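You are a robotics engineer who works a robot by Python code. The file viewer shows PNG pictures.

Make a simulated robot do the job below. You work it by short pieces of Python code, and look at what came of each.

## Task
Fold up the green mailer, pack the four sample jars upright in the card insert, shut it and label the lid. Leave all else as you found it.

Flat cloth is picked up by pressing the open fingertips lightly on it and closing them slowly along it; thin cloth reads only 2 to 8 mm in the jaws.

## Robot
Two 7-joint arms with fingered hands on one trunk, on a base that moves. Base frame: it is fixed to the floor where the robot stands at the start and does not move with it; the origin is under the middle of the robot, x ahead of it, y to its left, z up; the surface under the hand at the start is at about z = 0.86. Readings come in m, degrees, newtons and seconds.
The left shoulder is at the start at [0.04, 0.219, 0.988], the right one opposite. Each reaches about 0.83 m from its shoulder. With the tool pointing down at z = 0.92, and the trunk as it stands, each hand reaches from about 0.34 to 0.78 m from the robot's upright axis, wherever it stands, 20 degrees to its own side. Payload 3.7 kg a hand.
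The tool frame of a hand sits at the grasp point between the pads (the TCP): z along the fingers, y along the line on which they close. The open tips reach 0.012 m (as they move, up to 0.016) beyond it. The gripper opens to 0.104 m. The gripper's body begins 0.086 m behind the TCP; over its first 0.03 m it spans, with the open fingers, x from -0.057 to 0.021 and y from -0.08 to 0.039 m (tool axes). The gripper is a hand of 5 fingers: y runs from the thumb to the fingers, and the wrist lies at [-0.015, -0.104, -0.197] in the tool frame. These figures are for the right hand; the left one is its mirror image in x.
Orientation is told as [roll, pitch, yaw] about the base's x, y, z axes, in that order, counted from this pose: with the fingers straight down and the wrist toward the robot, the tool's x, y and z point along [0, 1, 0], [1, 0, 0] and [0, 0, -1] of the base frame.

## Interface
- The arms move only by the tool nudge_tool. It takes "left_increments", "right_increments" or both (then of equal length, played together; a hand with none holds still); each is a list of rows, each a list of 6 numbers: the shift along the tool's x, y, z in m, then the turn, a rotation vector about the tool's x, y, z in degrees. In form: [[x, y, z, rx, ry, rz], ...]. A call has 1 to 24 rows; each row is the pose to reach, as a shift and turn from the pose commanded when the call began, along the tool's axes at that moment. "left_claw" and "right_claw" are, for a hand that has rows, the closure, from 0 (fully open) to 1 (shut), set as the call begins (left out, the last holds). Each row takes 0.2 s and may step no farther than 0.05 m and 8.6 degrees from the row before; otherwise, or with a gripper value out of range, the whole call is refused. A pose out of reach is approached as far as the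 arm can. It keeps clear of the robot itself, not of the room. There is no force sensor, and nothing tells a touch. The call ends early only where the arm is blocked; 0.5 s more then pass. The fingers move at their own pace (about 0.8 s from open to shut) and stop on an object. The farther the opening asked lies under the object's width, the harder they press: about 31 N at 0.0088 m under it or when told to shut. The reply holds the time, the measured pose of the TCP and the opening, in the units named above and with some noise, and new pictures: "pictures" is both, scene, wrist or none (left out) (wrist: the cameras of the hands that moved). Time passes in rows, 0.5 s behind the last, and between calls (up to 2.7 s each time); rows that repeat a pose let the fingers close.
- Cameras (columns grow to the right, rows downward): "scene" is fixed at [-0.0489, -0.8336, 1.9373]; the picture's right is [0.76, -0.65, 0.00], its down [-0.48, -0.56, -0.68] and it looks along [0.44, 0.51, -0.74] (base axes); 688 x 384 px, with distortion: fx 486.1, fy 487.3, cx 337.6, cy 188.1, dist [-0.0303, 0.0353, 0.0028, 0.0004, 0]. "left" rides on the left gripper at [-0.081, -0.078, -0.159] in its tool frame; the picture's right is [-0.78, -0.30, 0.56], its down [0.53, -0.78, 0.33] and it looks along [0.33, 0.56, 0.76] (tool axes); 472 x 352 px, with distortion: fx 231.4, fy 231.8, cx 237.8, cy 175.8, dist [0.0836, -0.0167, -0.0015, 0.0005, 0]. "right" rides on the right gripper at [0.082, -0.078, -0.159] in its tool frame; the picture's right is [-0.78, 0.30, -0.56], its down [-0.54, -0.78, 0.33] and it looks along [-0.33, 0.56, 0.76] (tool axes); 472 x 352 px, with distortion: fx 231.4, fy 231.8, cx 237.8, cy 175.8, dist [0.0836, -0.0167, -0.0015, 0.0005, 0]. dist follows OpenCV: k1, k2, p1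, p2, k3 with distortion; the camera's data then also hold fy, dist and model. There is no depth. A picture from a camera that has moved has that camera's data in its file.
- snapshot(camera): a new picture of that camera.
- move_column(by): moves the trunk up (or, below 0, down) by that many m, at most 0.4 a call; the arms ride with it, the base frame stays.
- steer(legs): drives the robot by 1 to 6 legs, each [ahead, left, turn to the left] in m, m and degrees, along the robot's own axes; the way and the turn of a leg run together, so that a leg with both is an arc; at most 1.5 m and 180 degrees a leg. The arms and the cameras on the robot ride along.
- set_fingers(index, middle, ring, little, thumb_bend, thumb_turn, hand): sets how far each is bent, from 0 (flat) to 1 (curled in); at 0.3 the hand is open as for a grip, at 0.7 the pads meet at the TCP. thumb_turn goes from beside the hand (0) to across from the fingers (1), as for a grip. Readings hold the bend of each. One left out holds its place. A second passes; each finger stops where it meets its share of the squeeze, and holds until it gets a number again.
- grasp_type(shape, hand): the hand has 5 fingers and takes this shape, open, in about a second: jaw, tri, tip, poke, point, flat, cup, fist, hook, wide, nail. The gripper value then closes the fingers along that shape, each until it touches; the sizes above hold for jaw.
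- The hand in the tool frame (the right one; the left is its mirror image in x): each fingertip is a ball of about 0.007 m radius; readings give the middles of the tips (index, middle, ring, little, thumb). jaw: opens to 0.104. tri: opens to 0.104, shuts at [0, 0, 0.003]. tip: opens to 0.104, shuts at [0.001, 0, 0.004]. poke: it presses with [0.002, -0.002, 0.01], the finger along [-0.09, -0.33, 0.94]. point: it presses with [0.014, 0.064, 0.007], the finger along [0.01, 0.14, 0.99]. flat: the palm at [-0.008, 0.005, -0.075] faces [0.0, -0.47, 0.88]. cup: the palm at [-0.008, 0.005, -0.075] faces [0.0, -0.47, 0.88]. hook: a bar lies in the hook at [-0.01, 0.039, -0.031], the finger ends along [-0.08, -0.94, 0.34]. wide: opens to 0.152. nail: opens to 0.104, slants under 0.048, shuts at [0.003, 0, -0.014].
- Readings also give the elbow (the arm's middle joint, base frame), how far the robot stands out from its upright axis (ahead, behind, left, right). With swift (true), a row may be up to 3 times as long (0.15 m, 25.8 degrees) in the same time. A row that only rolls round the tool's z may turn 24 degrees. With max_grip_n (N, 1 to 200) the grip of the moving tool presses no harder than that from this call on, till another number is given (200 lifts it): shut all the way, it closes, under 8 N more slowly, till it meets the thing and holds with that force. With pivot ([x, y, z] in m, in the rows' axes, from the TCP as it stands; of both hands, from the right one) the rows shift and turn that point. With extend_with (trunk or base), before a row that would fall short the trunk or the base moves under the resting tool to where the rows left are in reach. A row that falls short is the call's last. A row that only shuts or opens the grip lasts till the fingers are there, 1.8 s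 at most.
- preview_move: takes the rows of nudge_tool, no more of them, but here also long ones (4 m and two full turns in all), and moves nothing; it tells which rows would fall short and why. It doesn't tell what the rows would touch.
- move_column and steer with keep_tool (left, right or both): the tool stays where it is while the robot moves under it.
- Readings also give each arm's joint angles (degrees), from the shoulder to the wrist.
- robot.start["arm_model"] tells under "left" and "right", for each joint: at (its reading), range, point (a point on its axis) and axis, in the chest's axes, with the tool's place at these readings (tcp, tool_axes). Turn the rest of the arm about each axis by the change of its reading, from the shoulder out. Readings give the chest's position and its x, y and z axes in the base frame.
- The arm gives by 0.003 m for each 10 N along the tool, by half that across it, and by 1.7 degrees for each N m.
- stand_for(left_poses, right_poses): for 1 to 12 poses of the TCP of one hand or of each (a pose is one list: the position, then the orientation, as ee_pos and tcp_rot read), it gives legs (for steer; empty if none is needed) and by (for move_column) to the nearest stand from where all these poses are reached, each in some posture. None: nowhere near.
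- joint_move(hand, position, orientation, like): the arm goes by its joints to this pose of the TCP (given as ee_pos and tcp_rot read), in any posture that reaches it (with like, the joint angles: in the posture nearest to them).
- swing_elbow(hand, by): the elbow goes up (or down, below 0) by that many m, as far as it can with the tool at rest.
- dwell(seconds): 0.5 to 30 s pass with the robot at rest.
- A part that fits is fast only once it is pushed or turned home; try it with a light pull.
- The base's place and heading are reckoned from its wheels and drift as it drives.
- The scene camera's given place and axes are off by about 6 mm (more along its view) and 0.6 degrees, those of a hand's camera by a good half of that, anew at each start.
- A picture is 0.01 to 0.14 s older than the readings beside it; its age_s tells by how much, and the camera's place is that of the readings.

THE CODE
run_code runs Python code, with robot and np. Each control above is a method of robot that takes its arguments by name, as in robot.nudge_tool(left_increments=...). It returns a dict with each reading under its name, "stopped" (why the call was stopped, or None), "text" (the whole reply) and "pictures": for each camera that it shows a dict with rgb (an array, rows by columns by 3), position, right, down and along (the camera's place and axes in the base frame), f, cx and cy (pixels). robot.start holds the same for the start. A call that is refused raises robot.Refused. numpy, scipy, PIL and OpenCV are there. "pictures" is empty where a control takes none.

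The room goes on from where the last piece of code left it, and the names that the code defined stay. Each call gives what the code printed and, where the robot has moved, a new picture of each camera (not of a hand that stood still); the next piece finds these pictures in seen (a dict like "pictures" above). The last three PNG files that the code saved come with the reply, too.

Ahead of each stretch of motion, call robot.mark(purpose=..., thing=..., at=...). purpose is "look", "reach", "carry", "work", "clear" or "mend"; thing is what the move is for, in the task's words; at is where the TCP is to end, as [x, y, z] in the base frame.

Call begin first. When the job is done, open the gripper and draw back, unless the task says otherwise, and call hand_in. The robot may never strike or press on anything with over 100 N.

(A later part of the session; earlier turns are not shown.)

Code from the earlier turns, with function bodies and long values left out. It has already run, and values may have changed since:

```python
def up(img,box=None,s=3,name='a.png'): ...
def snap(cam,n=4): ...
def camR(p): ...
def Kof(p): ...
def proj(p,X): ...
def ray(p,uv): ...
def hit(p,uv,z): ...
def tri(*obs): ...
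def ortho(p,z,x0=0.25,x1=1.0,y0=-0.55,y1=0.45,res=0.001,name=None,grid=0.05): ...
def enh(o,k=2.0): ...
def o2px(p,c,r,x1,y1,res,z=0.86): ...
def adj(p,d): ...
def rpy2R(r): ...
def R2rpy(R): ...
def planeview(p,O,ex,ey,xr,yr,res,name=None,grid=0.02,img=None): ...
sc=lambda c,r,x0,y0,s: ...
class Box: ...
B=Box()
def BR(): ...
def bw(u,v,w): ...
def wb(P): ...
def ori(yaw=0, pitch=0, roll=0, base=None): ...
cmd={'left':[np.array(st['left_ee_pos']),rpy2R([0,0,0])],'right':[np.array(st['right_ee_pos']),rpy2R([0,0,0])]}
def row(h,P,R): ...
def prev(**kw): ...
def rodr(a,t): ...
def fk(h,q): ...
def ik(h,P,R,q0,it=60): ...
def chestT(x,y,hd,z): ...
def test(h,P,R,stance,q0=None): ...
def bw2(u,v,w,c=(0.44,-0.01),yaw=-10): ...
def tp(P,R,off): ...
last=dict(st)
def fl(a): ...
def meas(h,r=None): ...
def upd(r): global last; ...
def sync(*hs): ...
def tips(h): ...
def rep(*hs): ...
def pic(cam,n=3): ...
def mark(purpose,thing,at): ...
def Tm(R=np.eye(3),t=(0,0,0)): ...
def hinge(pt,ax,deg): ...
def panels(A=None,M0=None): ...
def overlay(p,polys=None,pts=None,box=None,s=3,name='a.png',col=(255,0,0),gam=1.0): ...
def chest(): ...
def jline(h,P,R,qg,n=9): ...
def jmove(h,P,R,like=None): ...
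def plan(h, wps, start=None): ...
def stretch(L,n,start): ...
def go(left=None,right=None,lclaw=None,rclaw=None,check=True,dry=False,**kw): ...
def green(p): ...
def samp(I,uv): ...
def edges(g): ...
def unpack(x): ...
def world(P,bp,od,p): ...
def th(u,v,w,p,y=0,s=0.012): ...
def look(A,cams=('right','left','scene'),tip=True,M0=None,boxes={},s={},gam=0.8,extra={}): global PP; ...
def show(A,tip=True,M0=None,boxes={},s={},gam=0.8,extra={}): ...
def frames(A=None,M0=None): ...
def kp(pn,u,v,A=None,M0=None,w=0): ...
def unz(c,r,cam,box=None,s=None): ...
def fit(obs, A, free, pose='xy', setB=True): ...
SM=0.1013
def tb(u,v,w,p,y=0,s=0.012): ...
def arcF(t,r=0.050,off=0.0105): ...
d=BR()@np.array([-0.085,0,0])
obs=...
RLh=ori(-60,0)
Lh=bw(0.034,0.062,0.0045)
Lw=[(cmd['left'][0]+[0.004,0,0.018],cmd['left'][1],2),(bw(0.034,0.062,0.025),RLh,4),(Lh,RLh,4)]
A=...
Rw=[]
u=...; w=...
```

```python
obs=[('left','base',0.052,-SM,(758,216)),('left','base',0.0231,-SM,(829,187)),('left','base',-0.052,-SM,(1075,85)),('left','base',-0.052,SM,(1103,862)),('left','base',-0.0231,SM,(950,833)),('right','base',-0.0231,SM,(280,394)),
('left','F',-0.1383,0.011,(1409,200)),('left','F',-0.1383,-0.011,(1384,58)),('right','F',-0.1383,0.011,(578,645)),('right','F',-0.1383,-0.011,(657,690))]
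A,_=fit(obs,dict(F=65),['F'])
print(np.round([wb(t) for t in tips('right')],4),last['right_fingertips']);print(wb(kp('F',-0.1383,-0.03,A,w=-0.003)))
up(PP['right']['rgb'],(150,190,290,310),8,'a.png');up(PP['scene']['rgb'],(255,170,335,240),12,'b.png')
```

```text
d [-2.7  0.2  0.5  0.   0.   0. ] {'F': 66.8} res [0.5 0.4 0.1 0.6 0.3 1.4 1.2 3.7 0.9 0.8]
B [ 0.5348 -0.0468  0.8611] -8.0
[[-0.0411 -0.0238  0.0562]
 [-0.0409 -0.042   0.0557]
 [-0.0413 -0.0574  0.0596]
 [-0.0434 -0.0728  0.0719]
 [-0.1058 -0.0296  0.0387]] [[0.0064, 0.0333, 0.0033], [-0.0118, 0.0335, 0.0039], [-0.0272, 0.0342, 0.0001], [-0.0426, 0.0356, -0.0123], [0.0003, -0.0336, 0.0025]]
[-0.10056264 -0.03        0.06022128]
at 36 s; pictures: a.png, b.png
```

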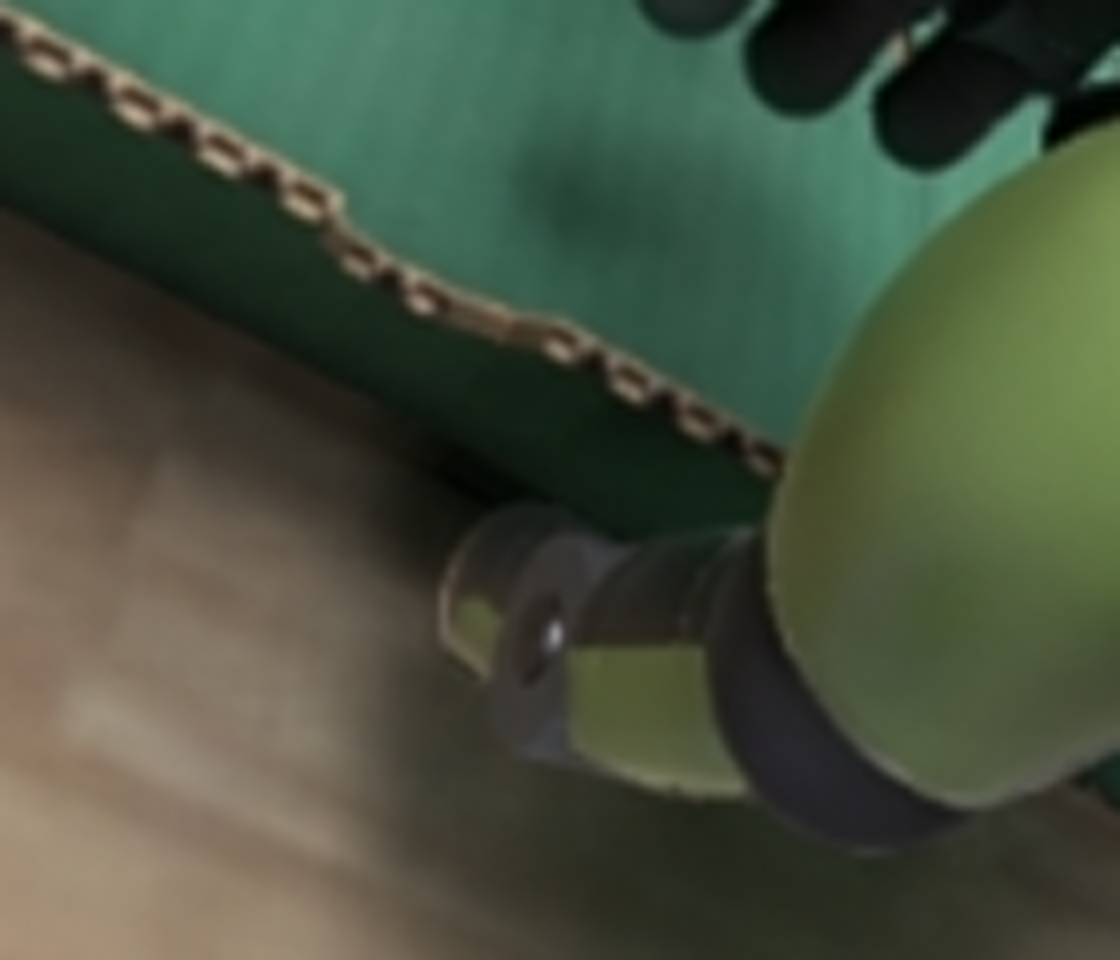

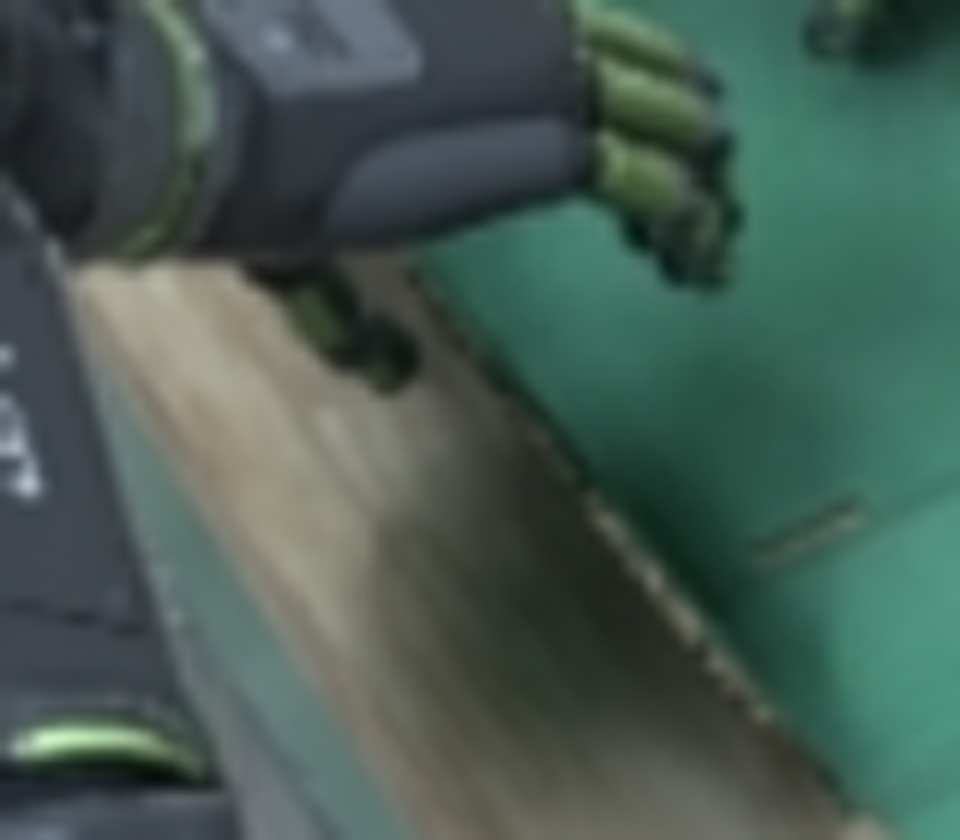

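```python
Rw=[]
for t in (68,80,92,104,116,127,138,148,157,164,170,170):
    u,w=arcF(t,off=np.interp(t,[90,140,170],[0.0105,0.007,0.006]));p=np.interp(t,[68,95,140],[24,28,24]);Rw.append(tb(u,-0.035,w,p,np.interp(t,[68,100],[1,5]),1))
mark('work','front wall of the mailer',Rw[-1][0])
go(right=Rw);rep('left')
look(dict(F=170))
```

```text
right tcp [ 0.5281 -0.078   0.9108] box [-0.0023 -0.0319  0.0497] err mm [-7.1  0.7 14.9] deg [-0.1  1.3  0.2] gap 0.0519 bend [0.5, 0.5, 0.5, 0.5, 0.5, 1.0] q [ 78  29 -86  95  24 -63  73]
left tcp [0.5775 0.0064 0.874 ] box [0.0349 0.0586 0.0129] err mm [-2.3 -3.4  8.4] deg [ 0.1 -0.3  0.1] gap 0.0524 bend [0.5, 0.5, 0.5, 0.5, 0.51, 1.0] q [ 77   8 -65  39  84 -63 -36]
at 39 s; pictures: scene, right, left, a.png, b.png, c.png
```

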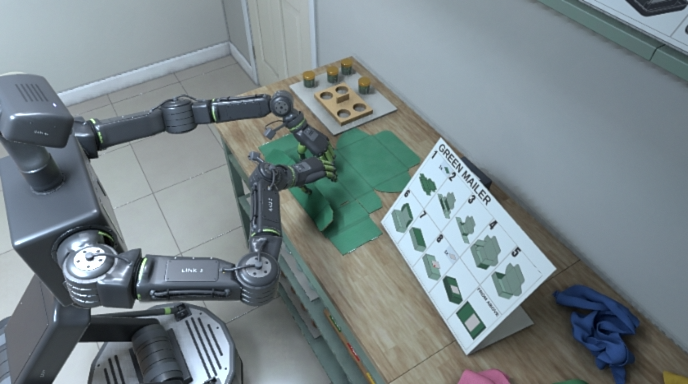

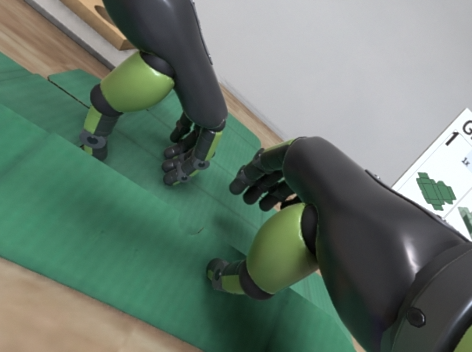

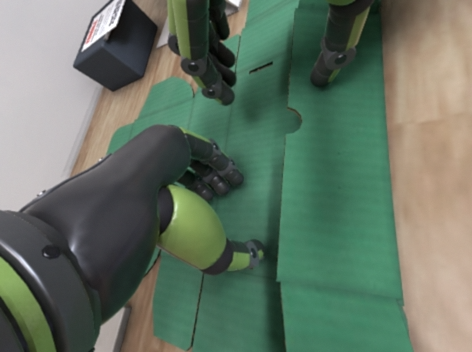

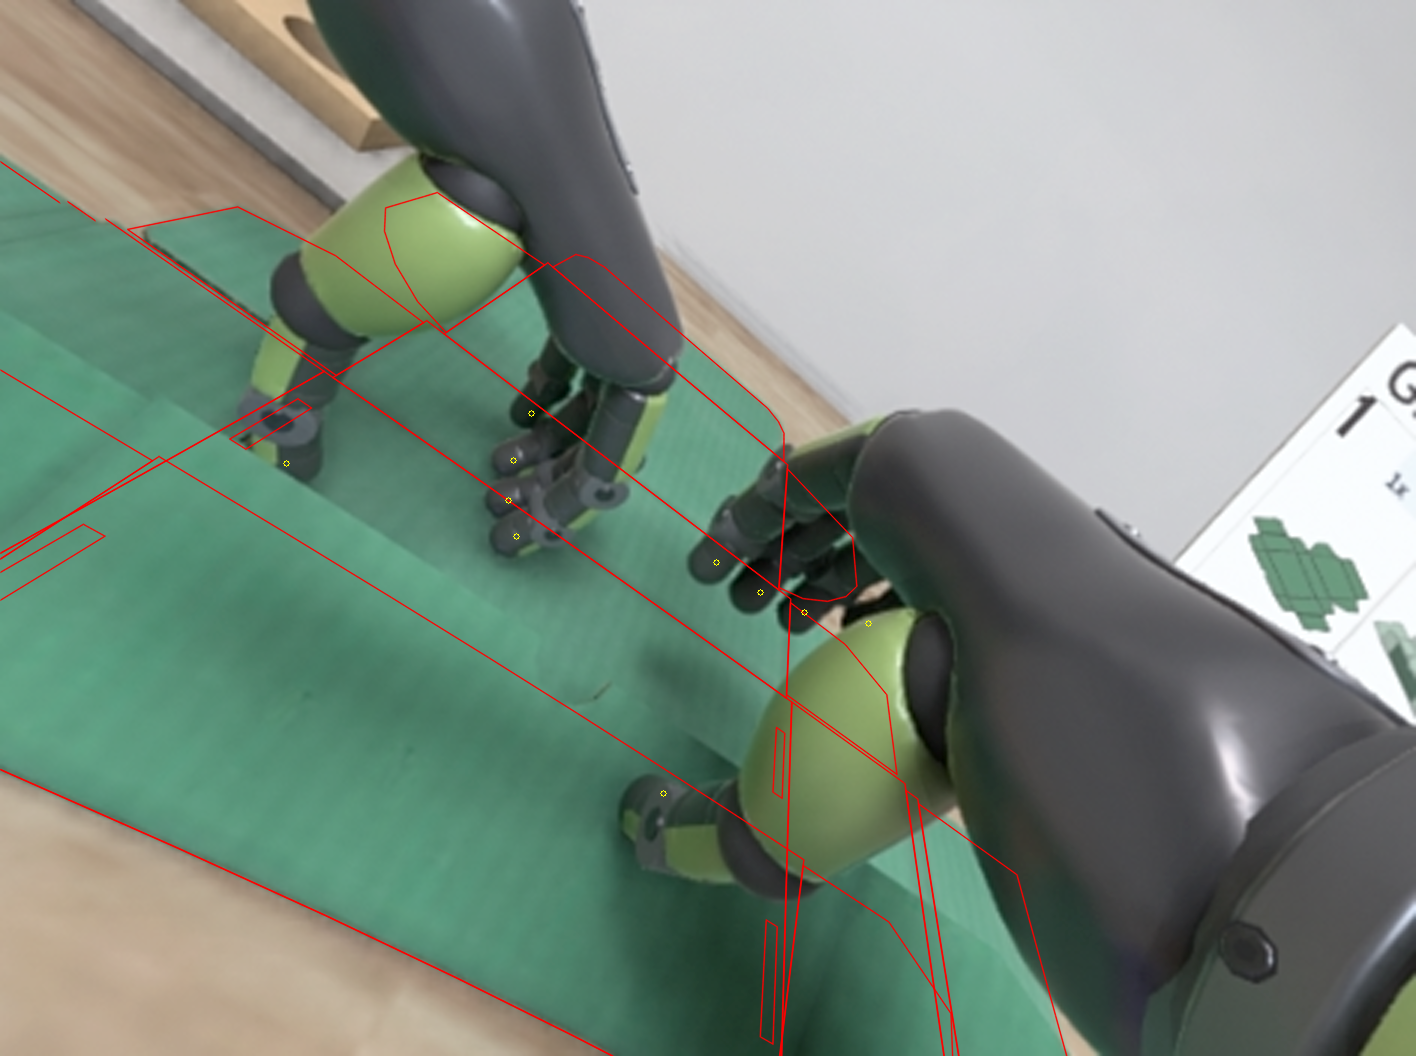

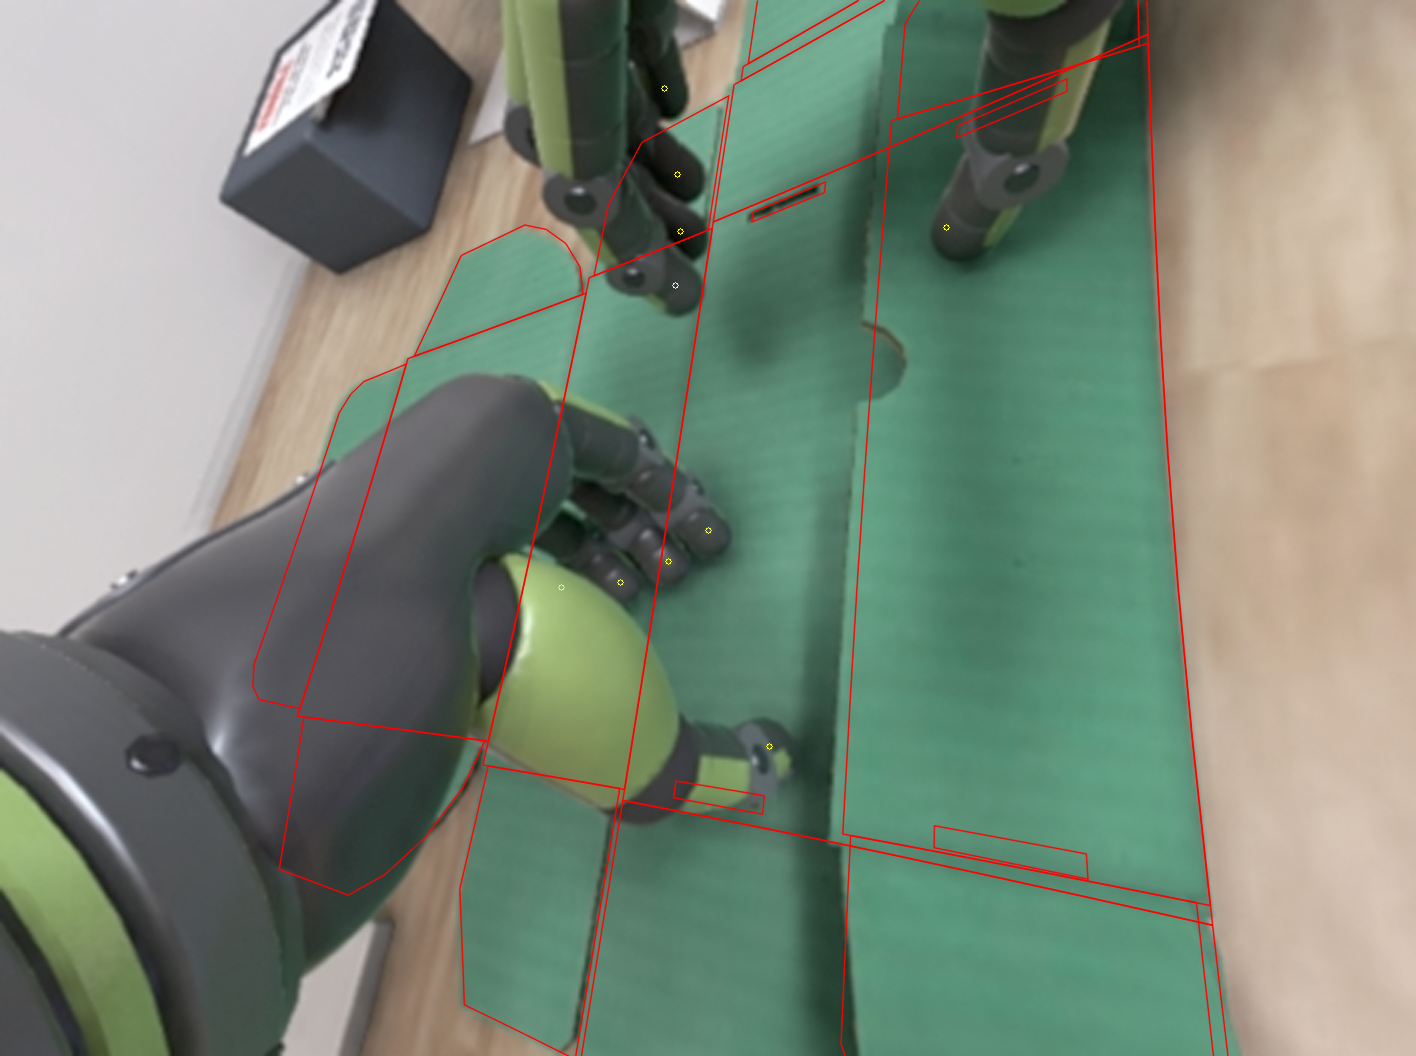

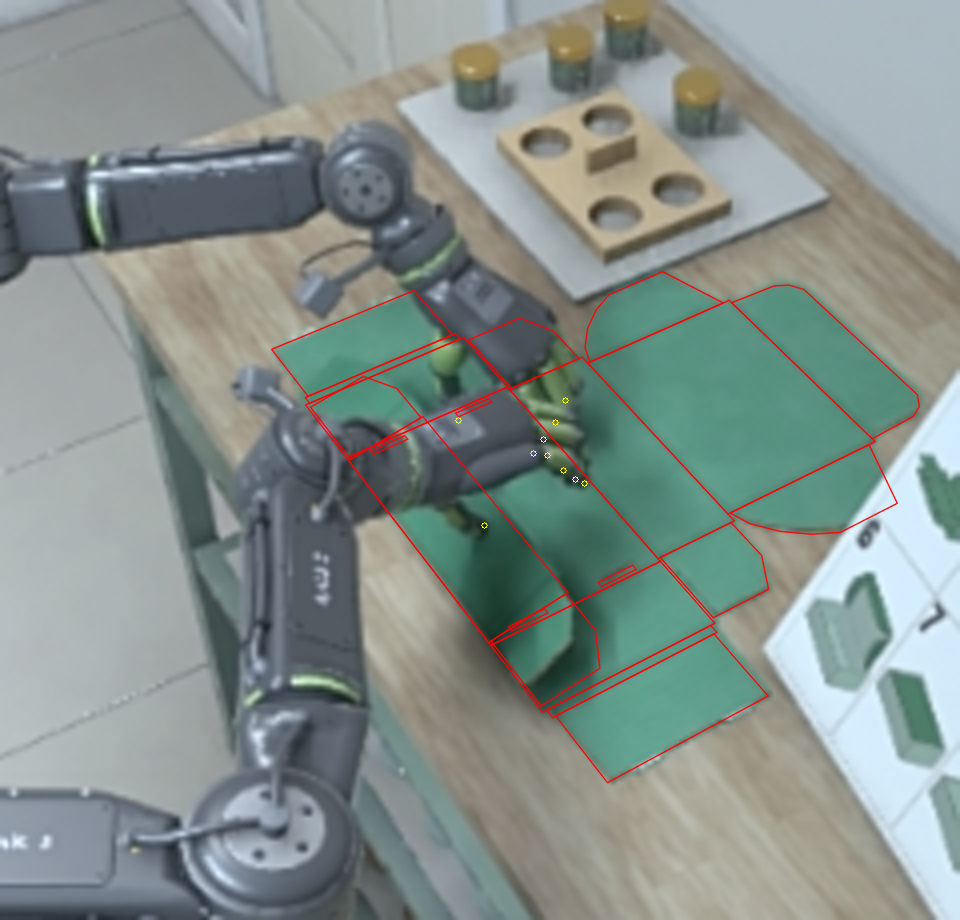

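```python
a_,_=fit([('left','F',-0.1383,0.011,(857,403)),('left','F',-0.1383,-0.011,(862,323)),('left','F',-0.1383,0.1046,(831,842)),('right','F',-0.1383,0.1046,(160,398)),('right','F',-0.1383,-0.011,(612,683))],dict(F=150),['F'],pose=None)
Rw=[]
for t,p in ((152,24),(138,24),(122,24),(106,22),(90,20),(76,17),(64,15),(58,14)):
    u,w=arcF(t,r=0.047);Rw.append(tb(u,-0.03,max(w,0.034),p,np.interp(t,[58,126],[0,5]),1))
mark('reach','front wall of the mailer',Rw[-1][0])
go(right=Rw);rep('left')
look(dict(F=77))
```

```text
d [ 0. -0. -0.  0.  0.  0.] {'F': 145.7} res [2.6 2.7 1.5 2.8 2. ]
right tcp [ 0.4572 -0.066   0.9116] box [-0.0741 -0.0298  0.0505] err mm [-0.1  0.2  1.2] deg [-0.   0.1  0.1] gap 0.0517 bend [0.5, 0.5, 0.5, 0.5, 0.5, 1.0] q [ 79  30 -84 108  32 -81  78]
left tcp [0.58   0.0065 0.875 ] box [0.0374 0.059  0.0139] err mm [ 0.2 -2.9  9.4] deg [ 0.  -0.1  0.2] gap 0.0528 bend [0.5, 0.5, 0.5, 0.5, 0.49, 1.0] q [ 78   8 -65  40  84 -63 -35]
at 42 s; pictures: scene, right, a.png, b.png, c.png
```

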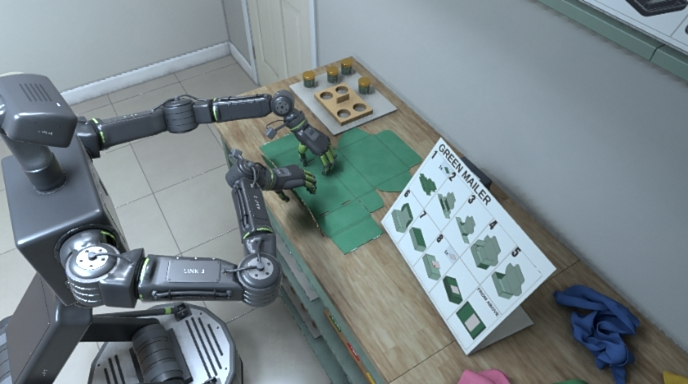

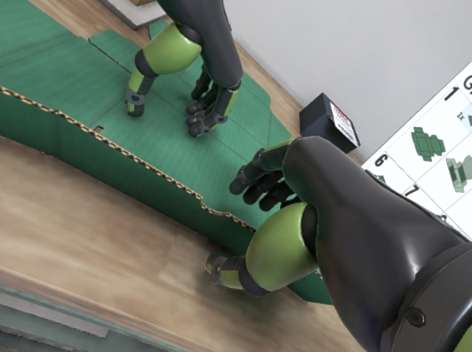

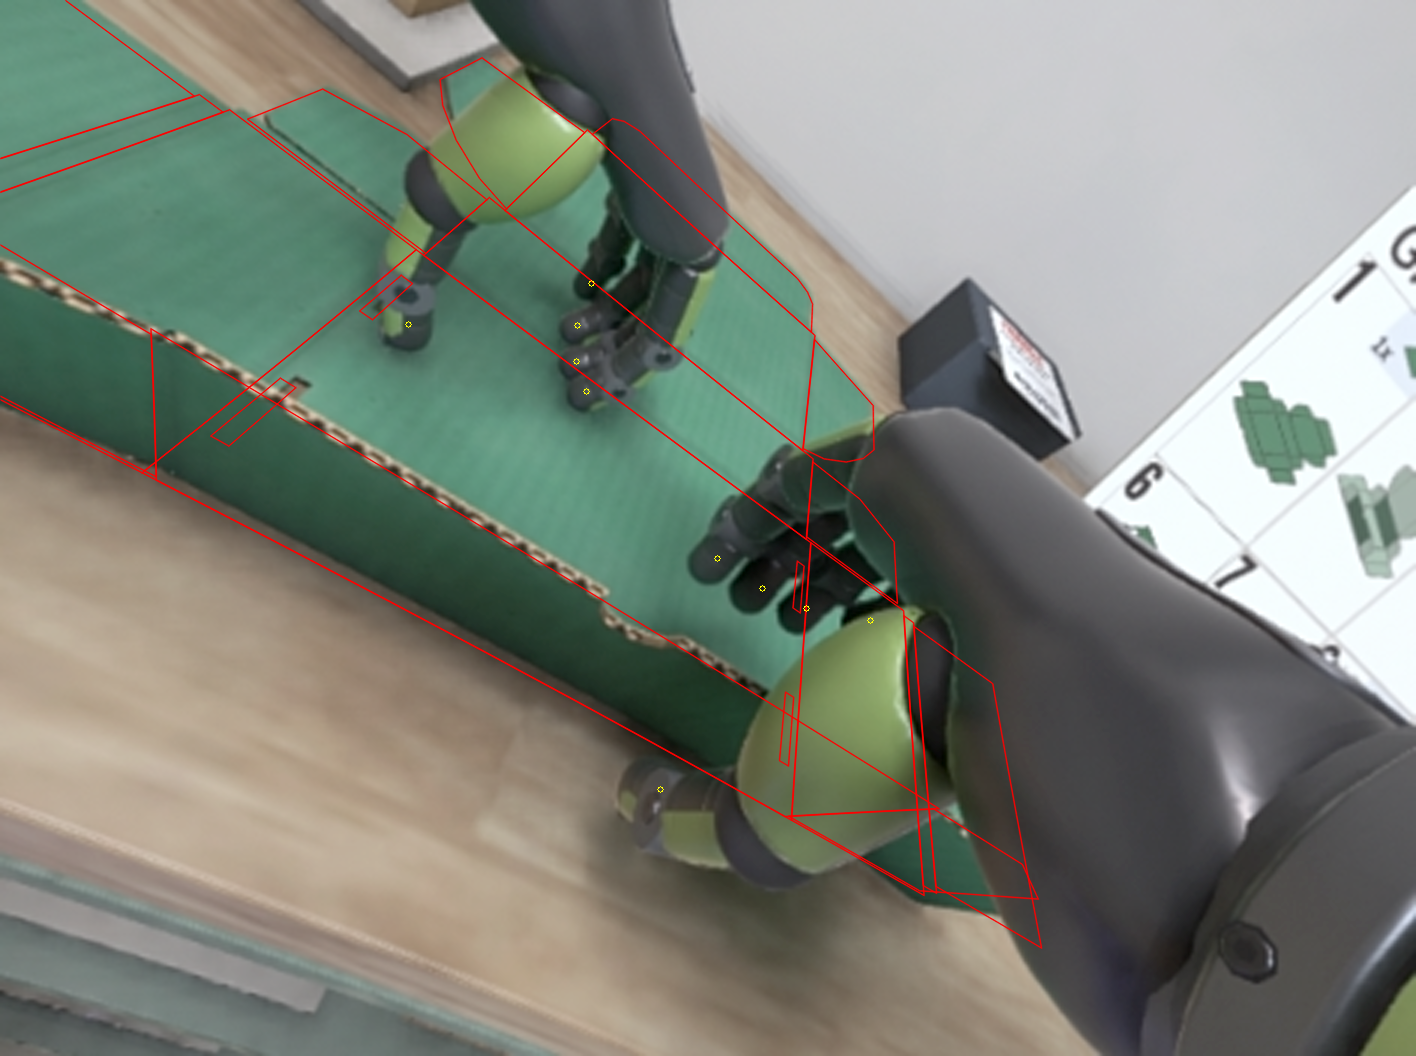

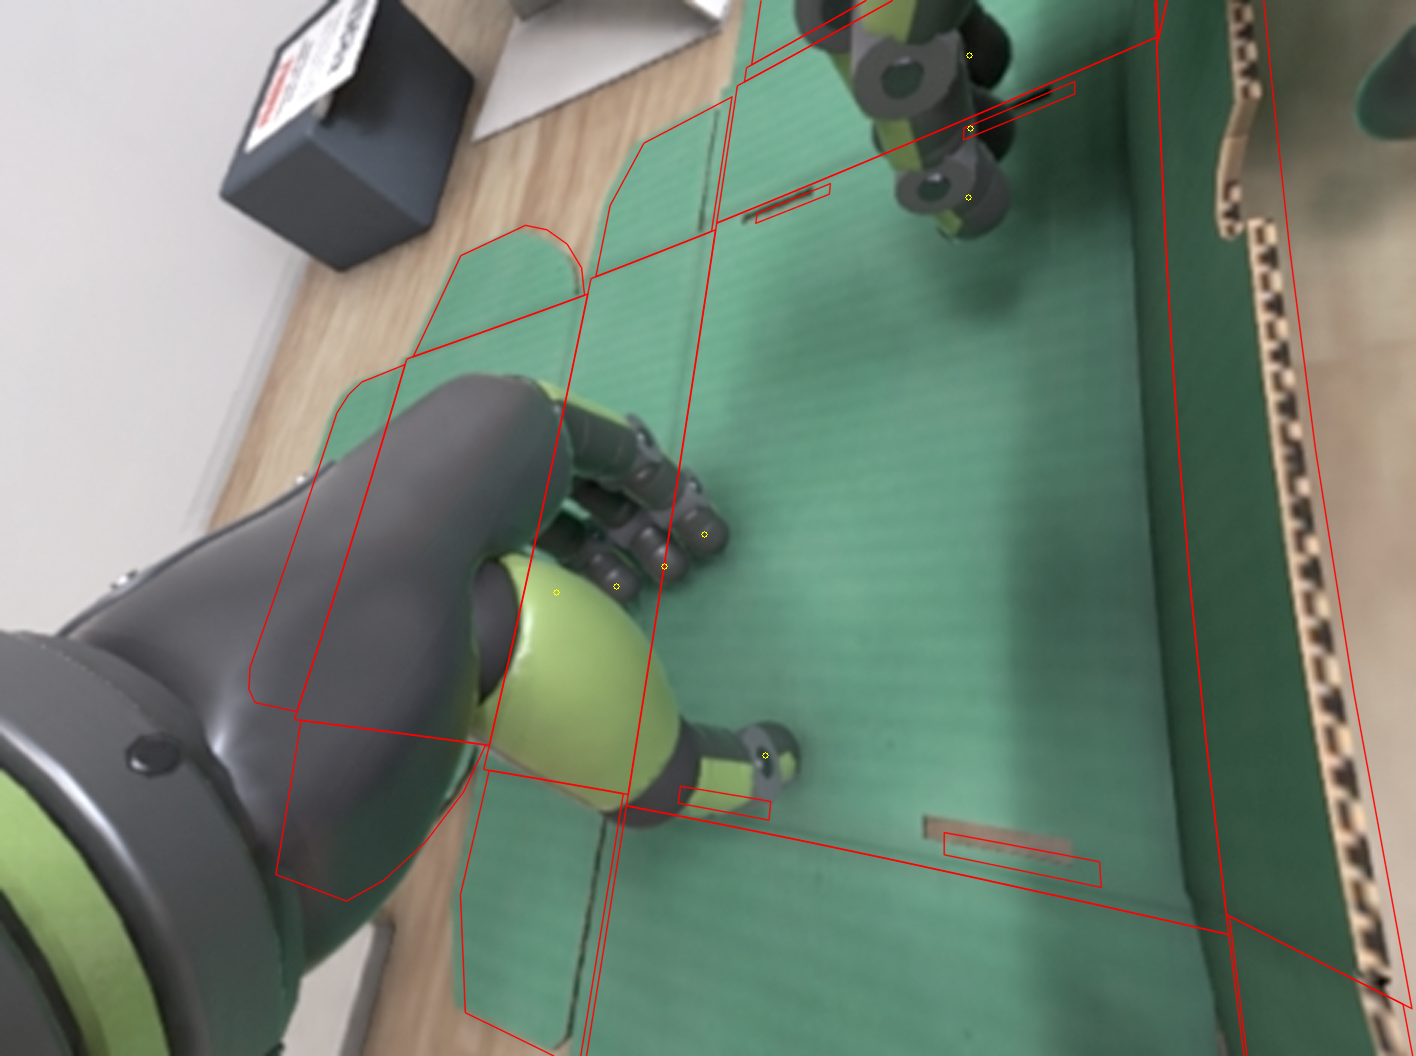

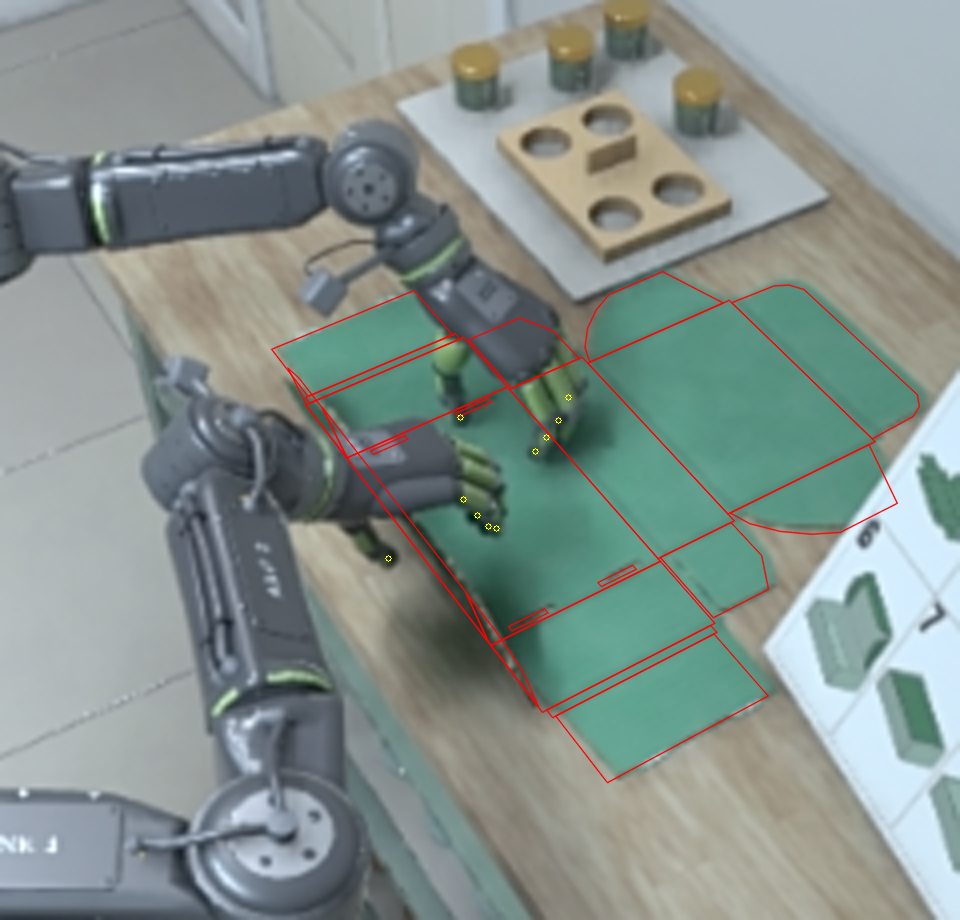

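```python
obs=[('left','base',0.052,-SM,(743,219)),('left','base',0.0231,-SM,(813,190)),('left','base',-0.052,-SM,(1050,93)),('left','base',-0.052,SM,(1072,850)),('left','base',-0.0231,SM,(925,827)),('right','base',-0.0231,SM,(303,380)),('left','eKL',0.0735,0.1714,(558,1046)),
('left','F',-0.1383,0.011,(1247,220)),('left','F',-0.1383,-0.011,(1238,95)),('left','F',-0.1383,0.1046,(1360,978)),('right','F',-0.1383,0.011,(606,590)),('right','F',-0.1383,-0.011,(688,637))]
A,_=fit(obs,dict(F=77),['F']);show(A,boxes={'scene':(270,170,400,270)},s={'scene':9})
print(last['robot x, y, heading'],last['chest position'])
```

```text
d [ 4.7 -2.6  0.2  0.  -0.   0. ] {'F': 75.9} res [0.9 1.  0.4 1.  0.6 1.  4.4 1.6 2.6 2.7 1.5 1.2]
B [ 0.5394 -0.0493  0.8611] -7.77
[-0.0768, 0.0902, -9.9] [-0.0762, 0.0909, 1.1157]
at 42 s; pictures: a.png, b.png, c.png
```

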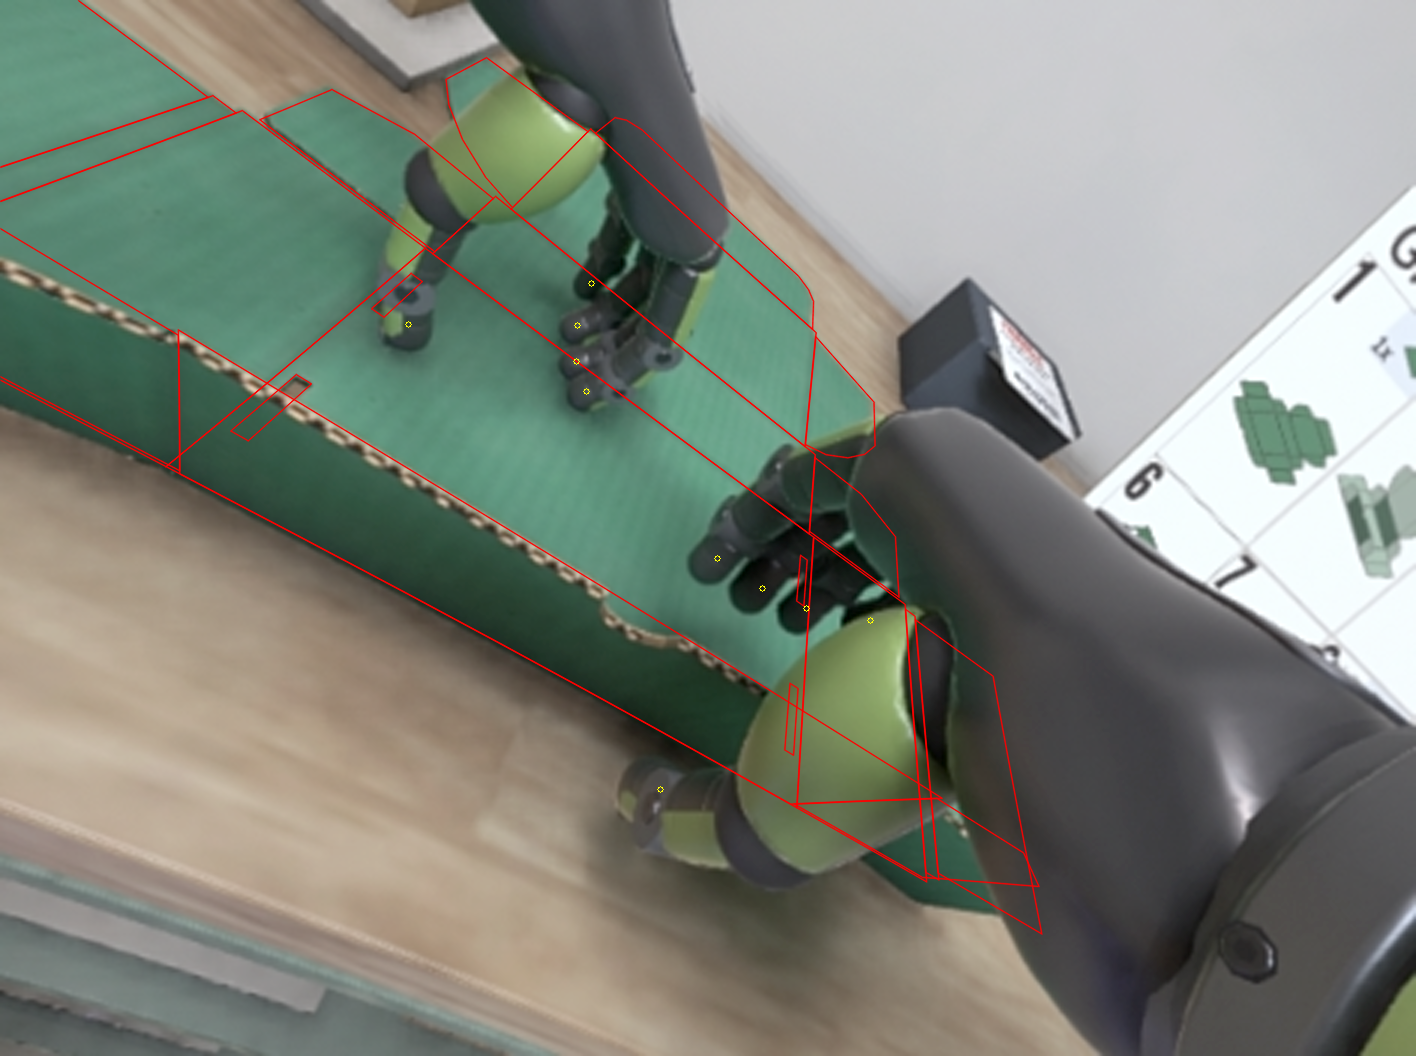

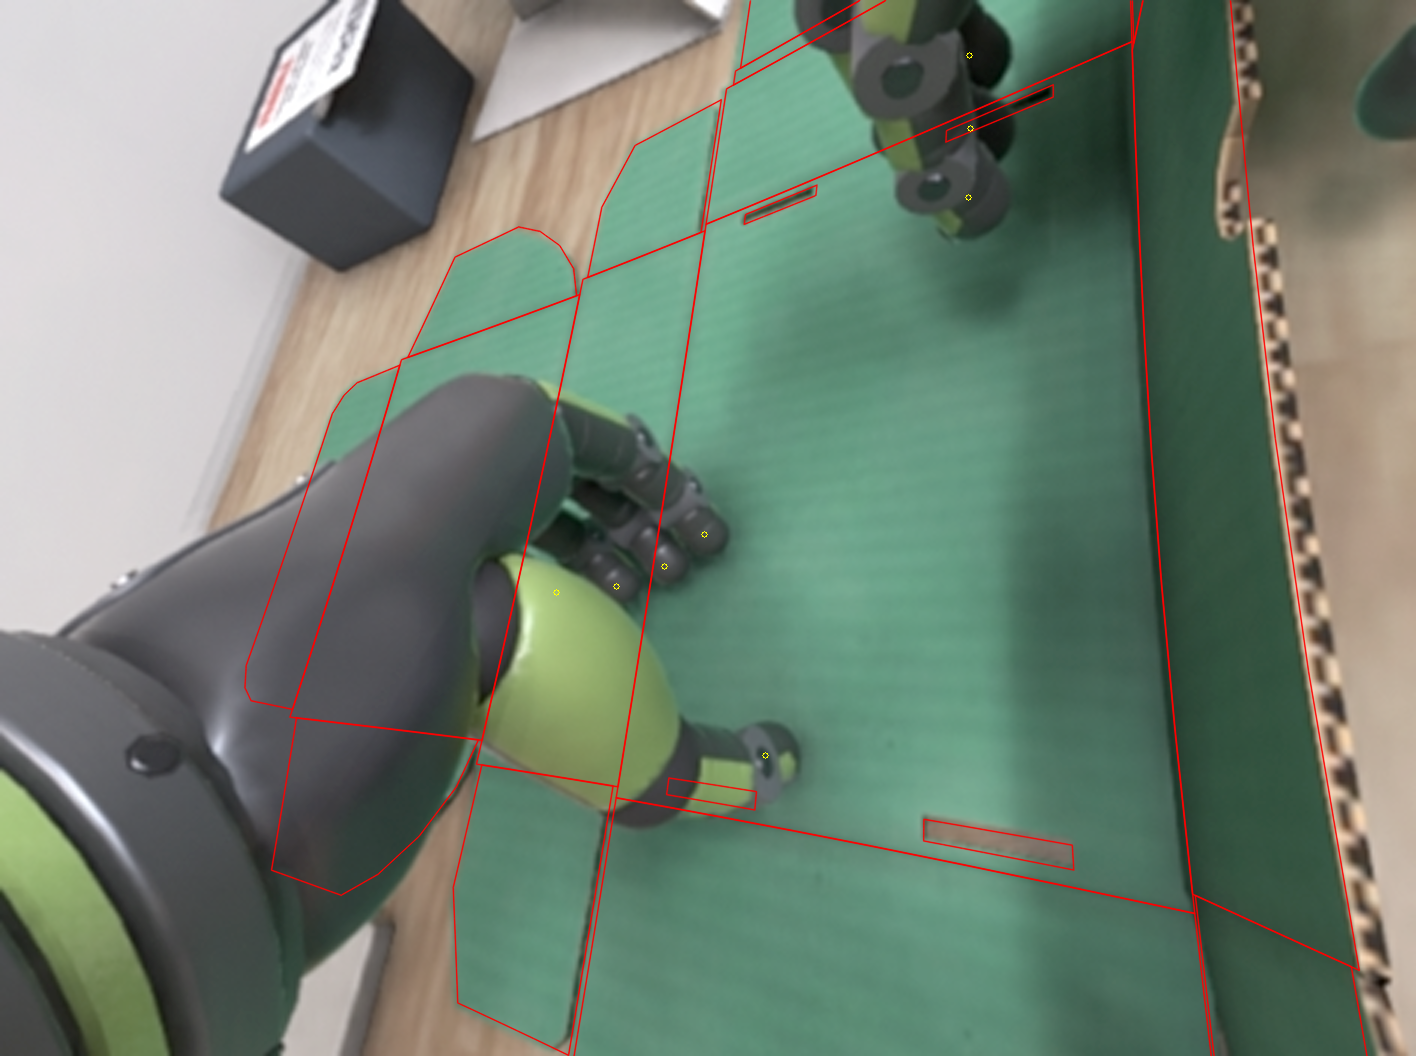

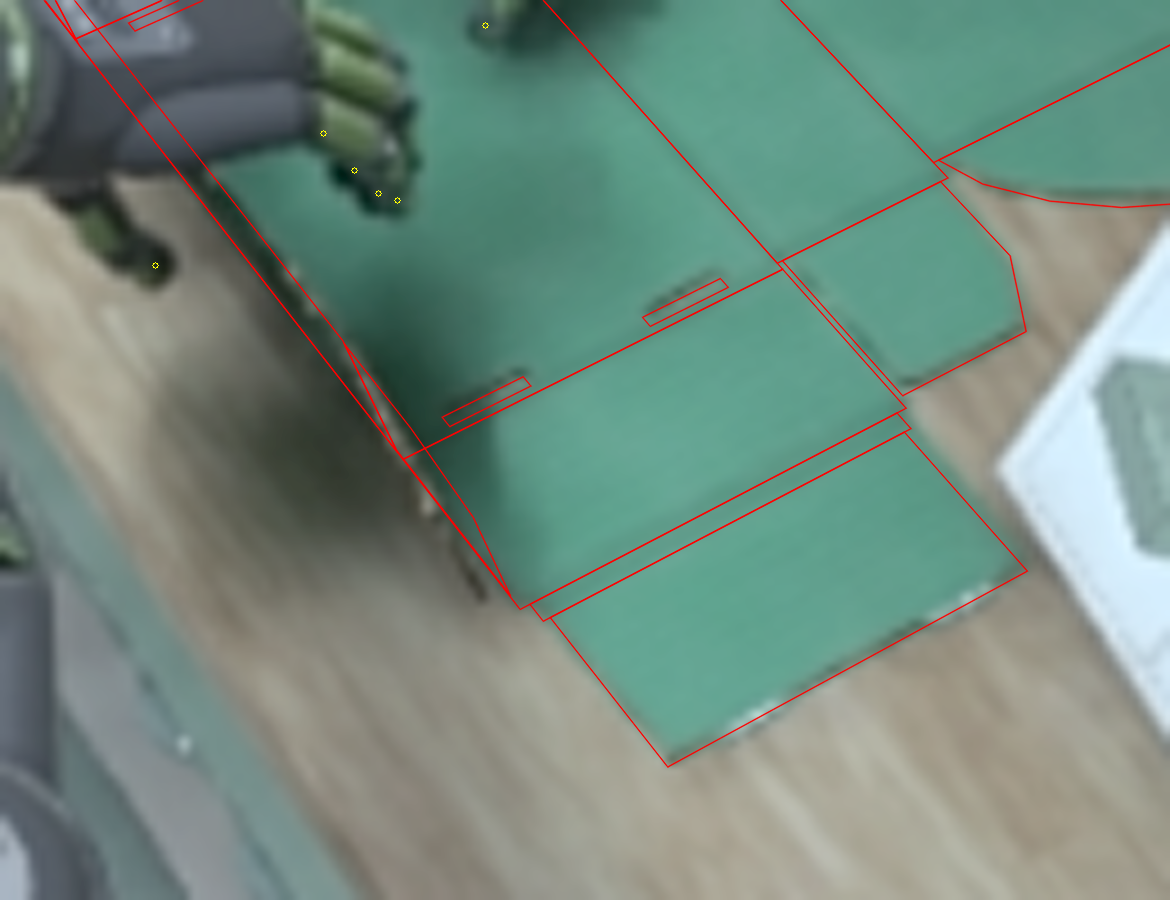

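```python
Pp=bw(-0.0828,-0.024,0.039);Rp=ori(0,13)
mark('reach','front wall of the mailer',Pp)
go(right=[(Pp,Rp,2),(Pp,Rp,2)],rclaw=1)
print(last['right_fingertips'])
pinch_off=wb(meas('right')[0]);print(pinch_off)
look(A,cams=('right','left'))
```

```text
right tcp [ 0.4546 -0.0618  0.9009] box [-0.0824 -0.0238  0.0398] err mm [0.4 0.2 0.8] deg [-0.2 -0.1 -0.3] gap 0.0226 bend [0.63, 0.63, 0.63, 0.6, 0.6, 1.0] q [ 78  30 -84 108  31 -81  78]
[[0.0071, 0.0166, 0.0043], [-0.0105, 0.0159, 0.0042], [-0.027, 0.0164, -0.0004], [-0.0433, 0.0217, -0.0123], [-0.0005, -0.0215, 0.003]]
[-0.08237019 -0.0238256   0.0398    ]
at 44 s; pictures: scene, right, a.png, b.png
```

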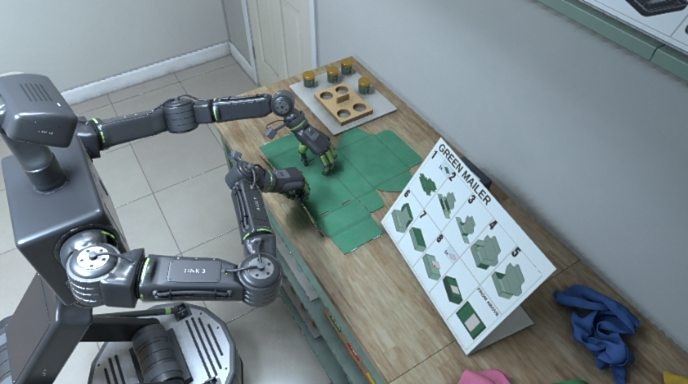

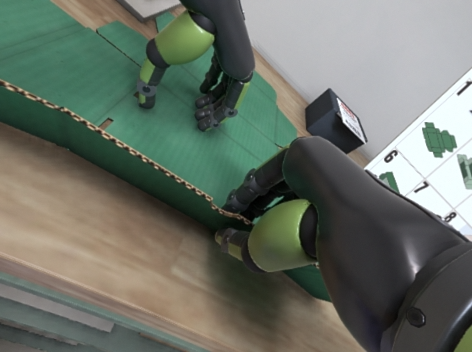

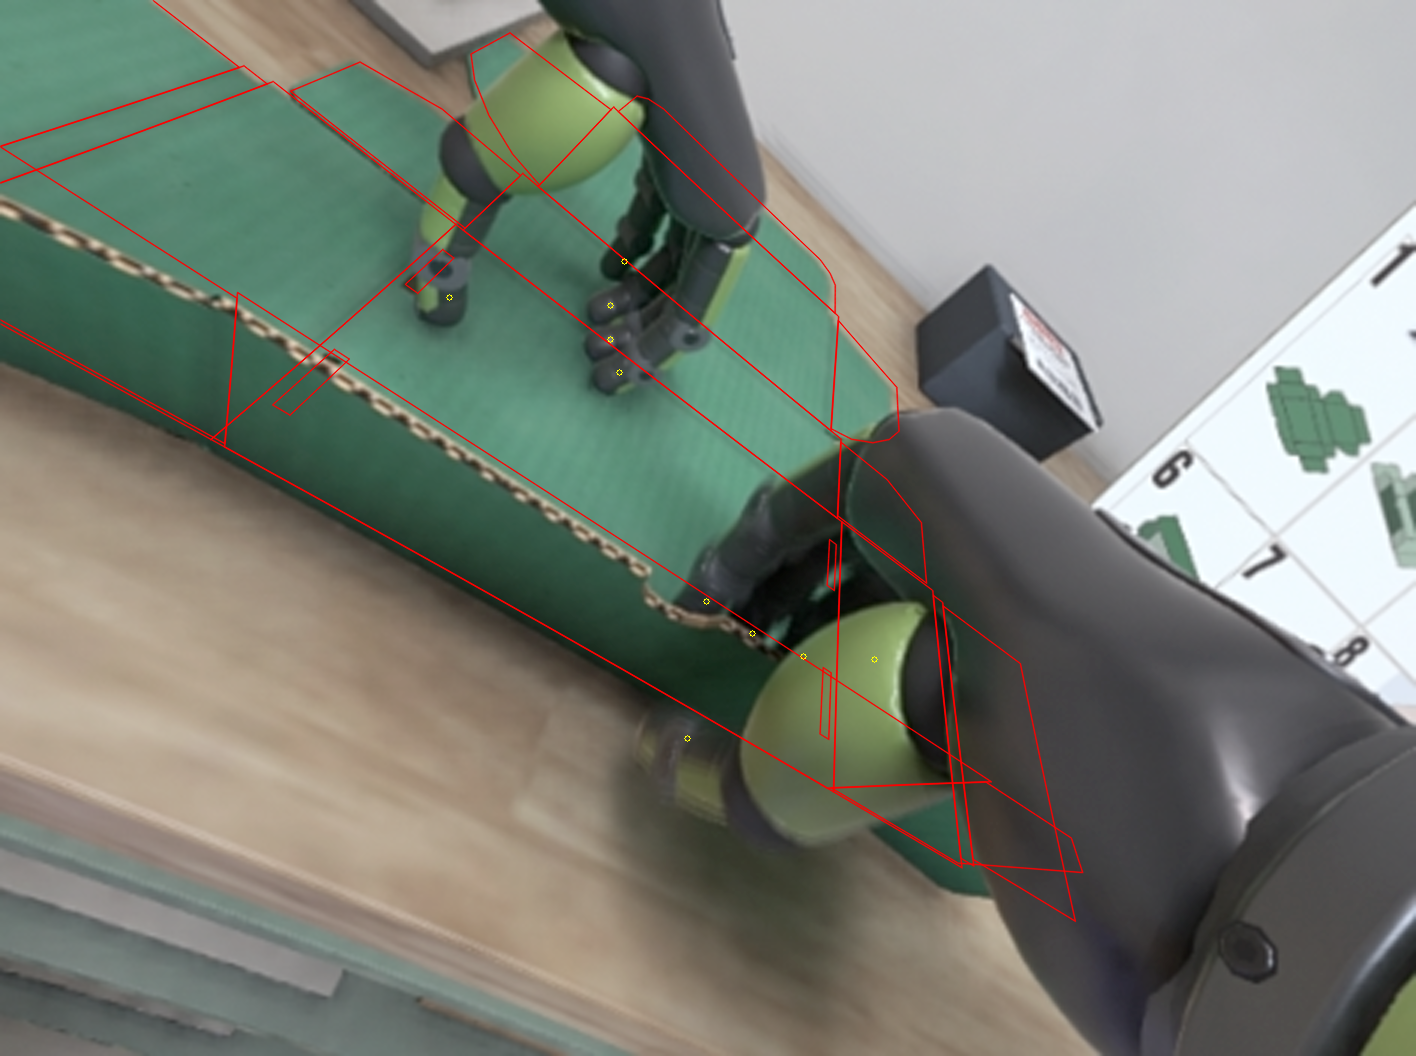

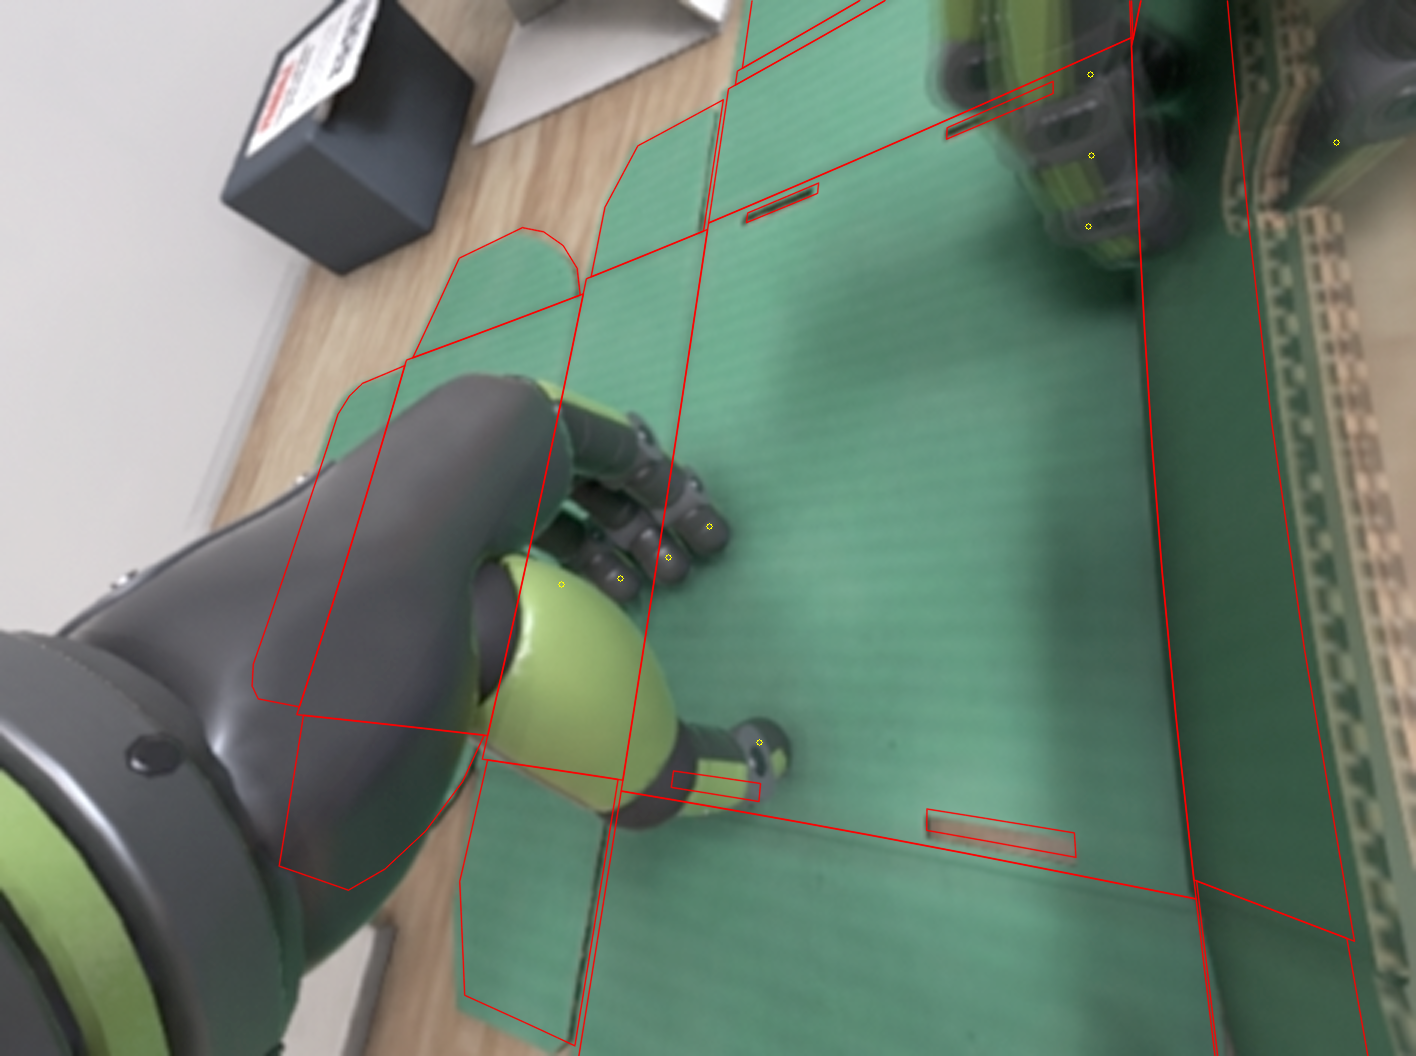

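```python
look(A,cams=('right','left'))
```

```text
at 44 s; pictures: a.png, b.png
```

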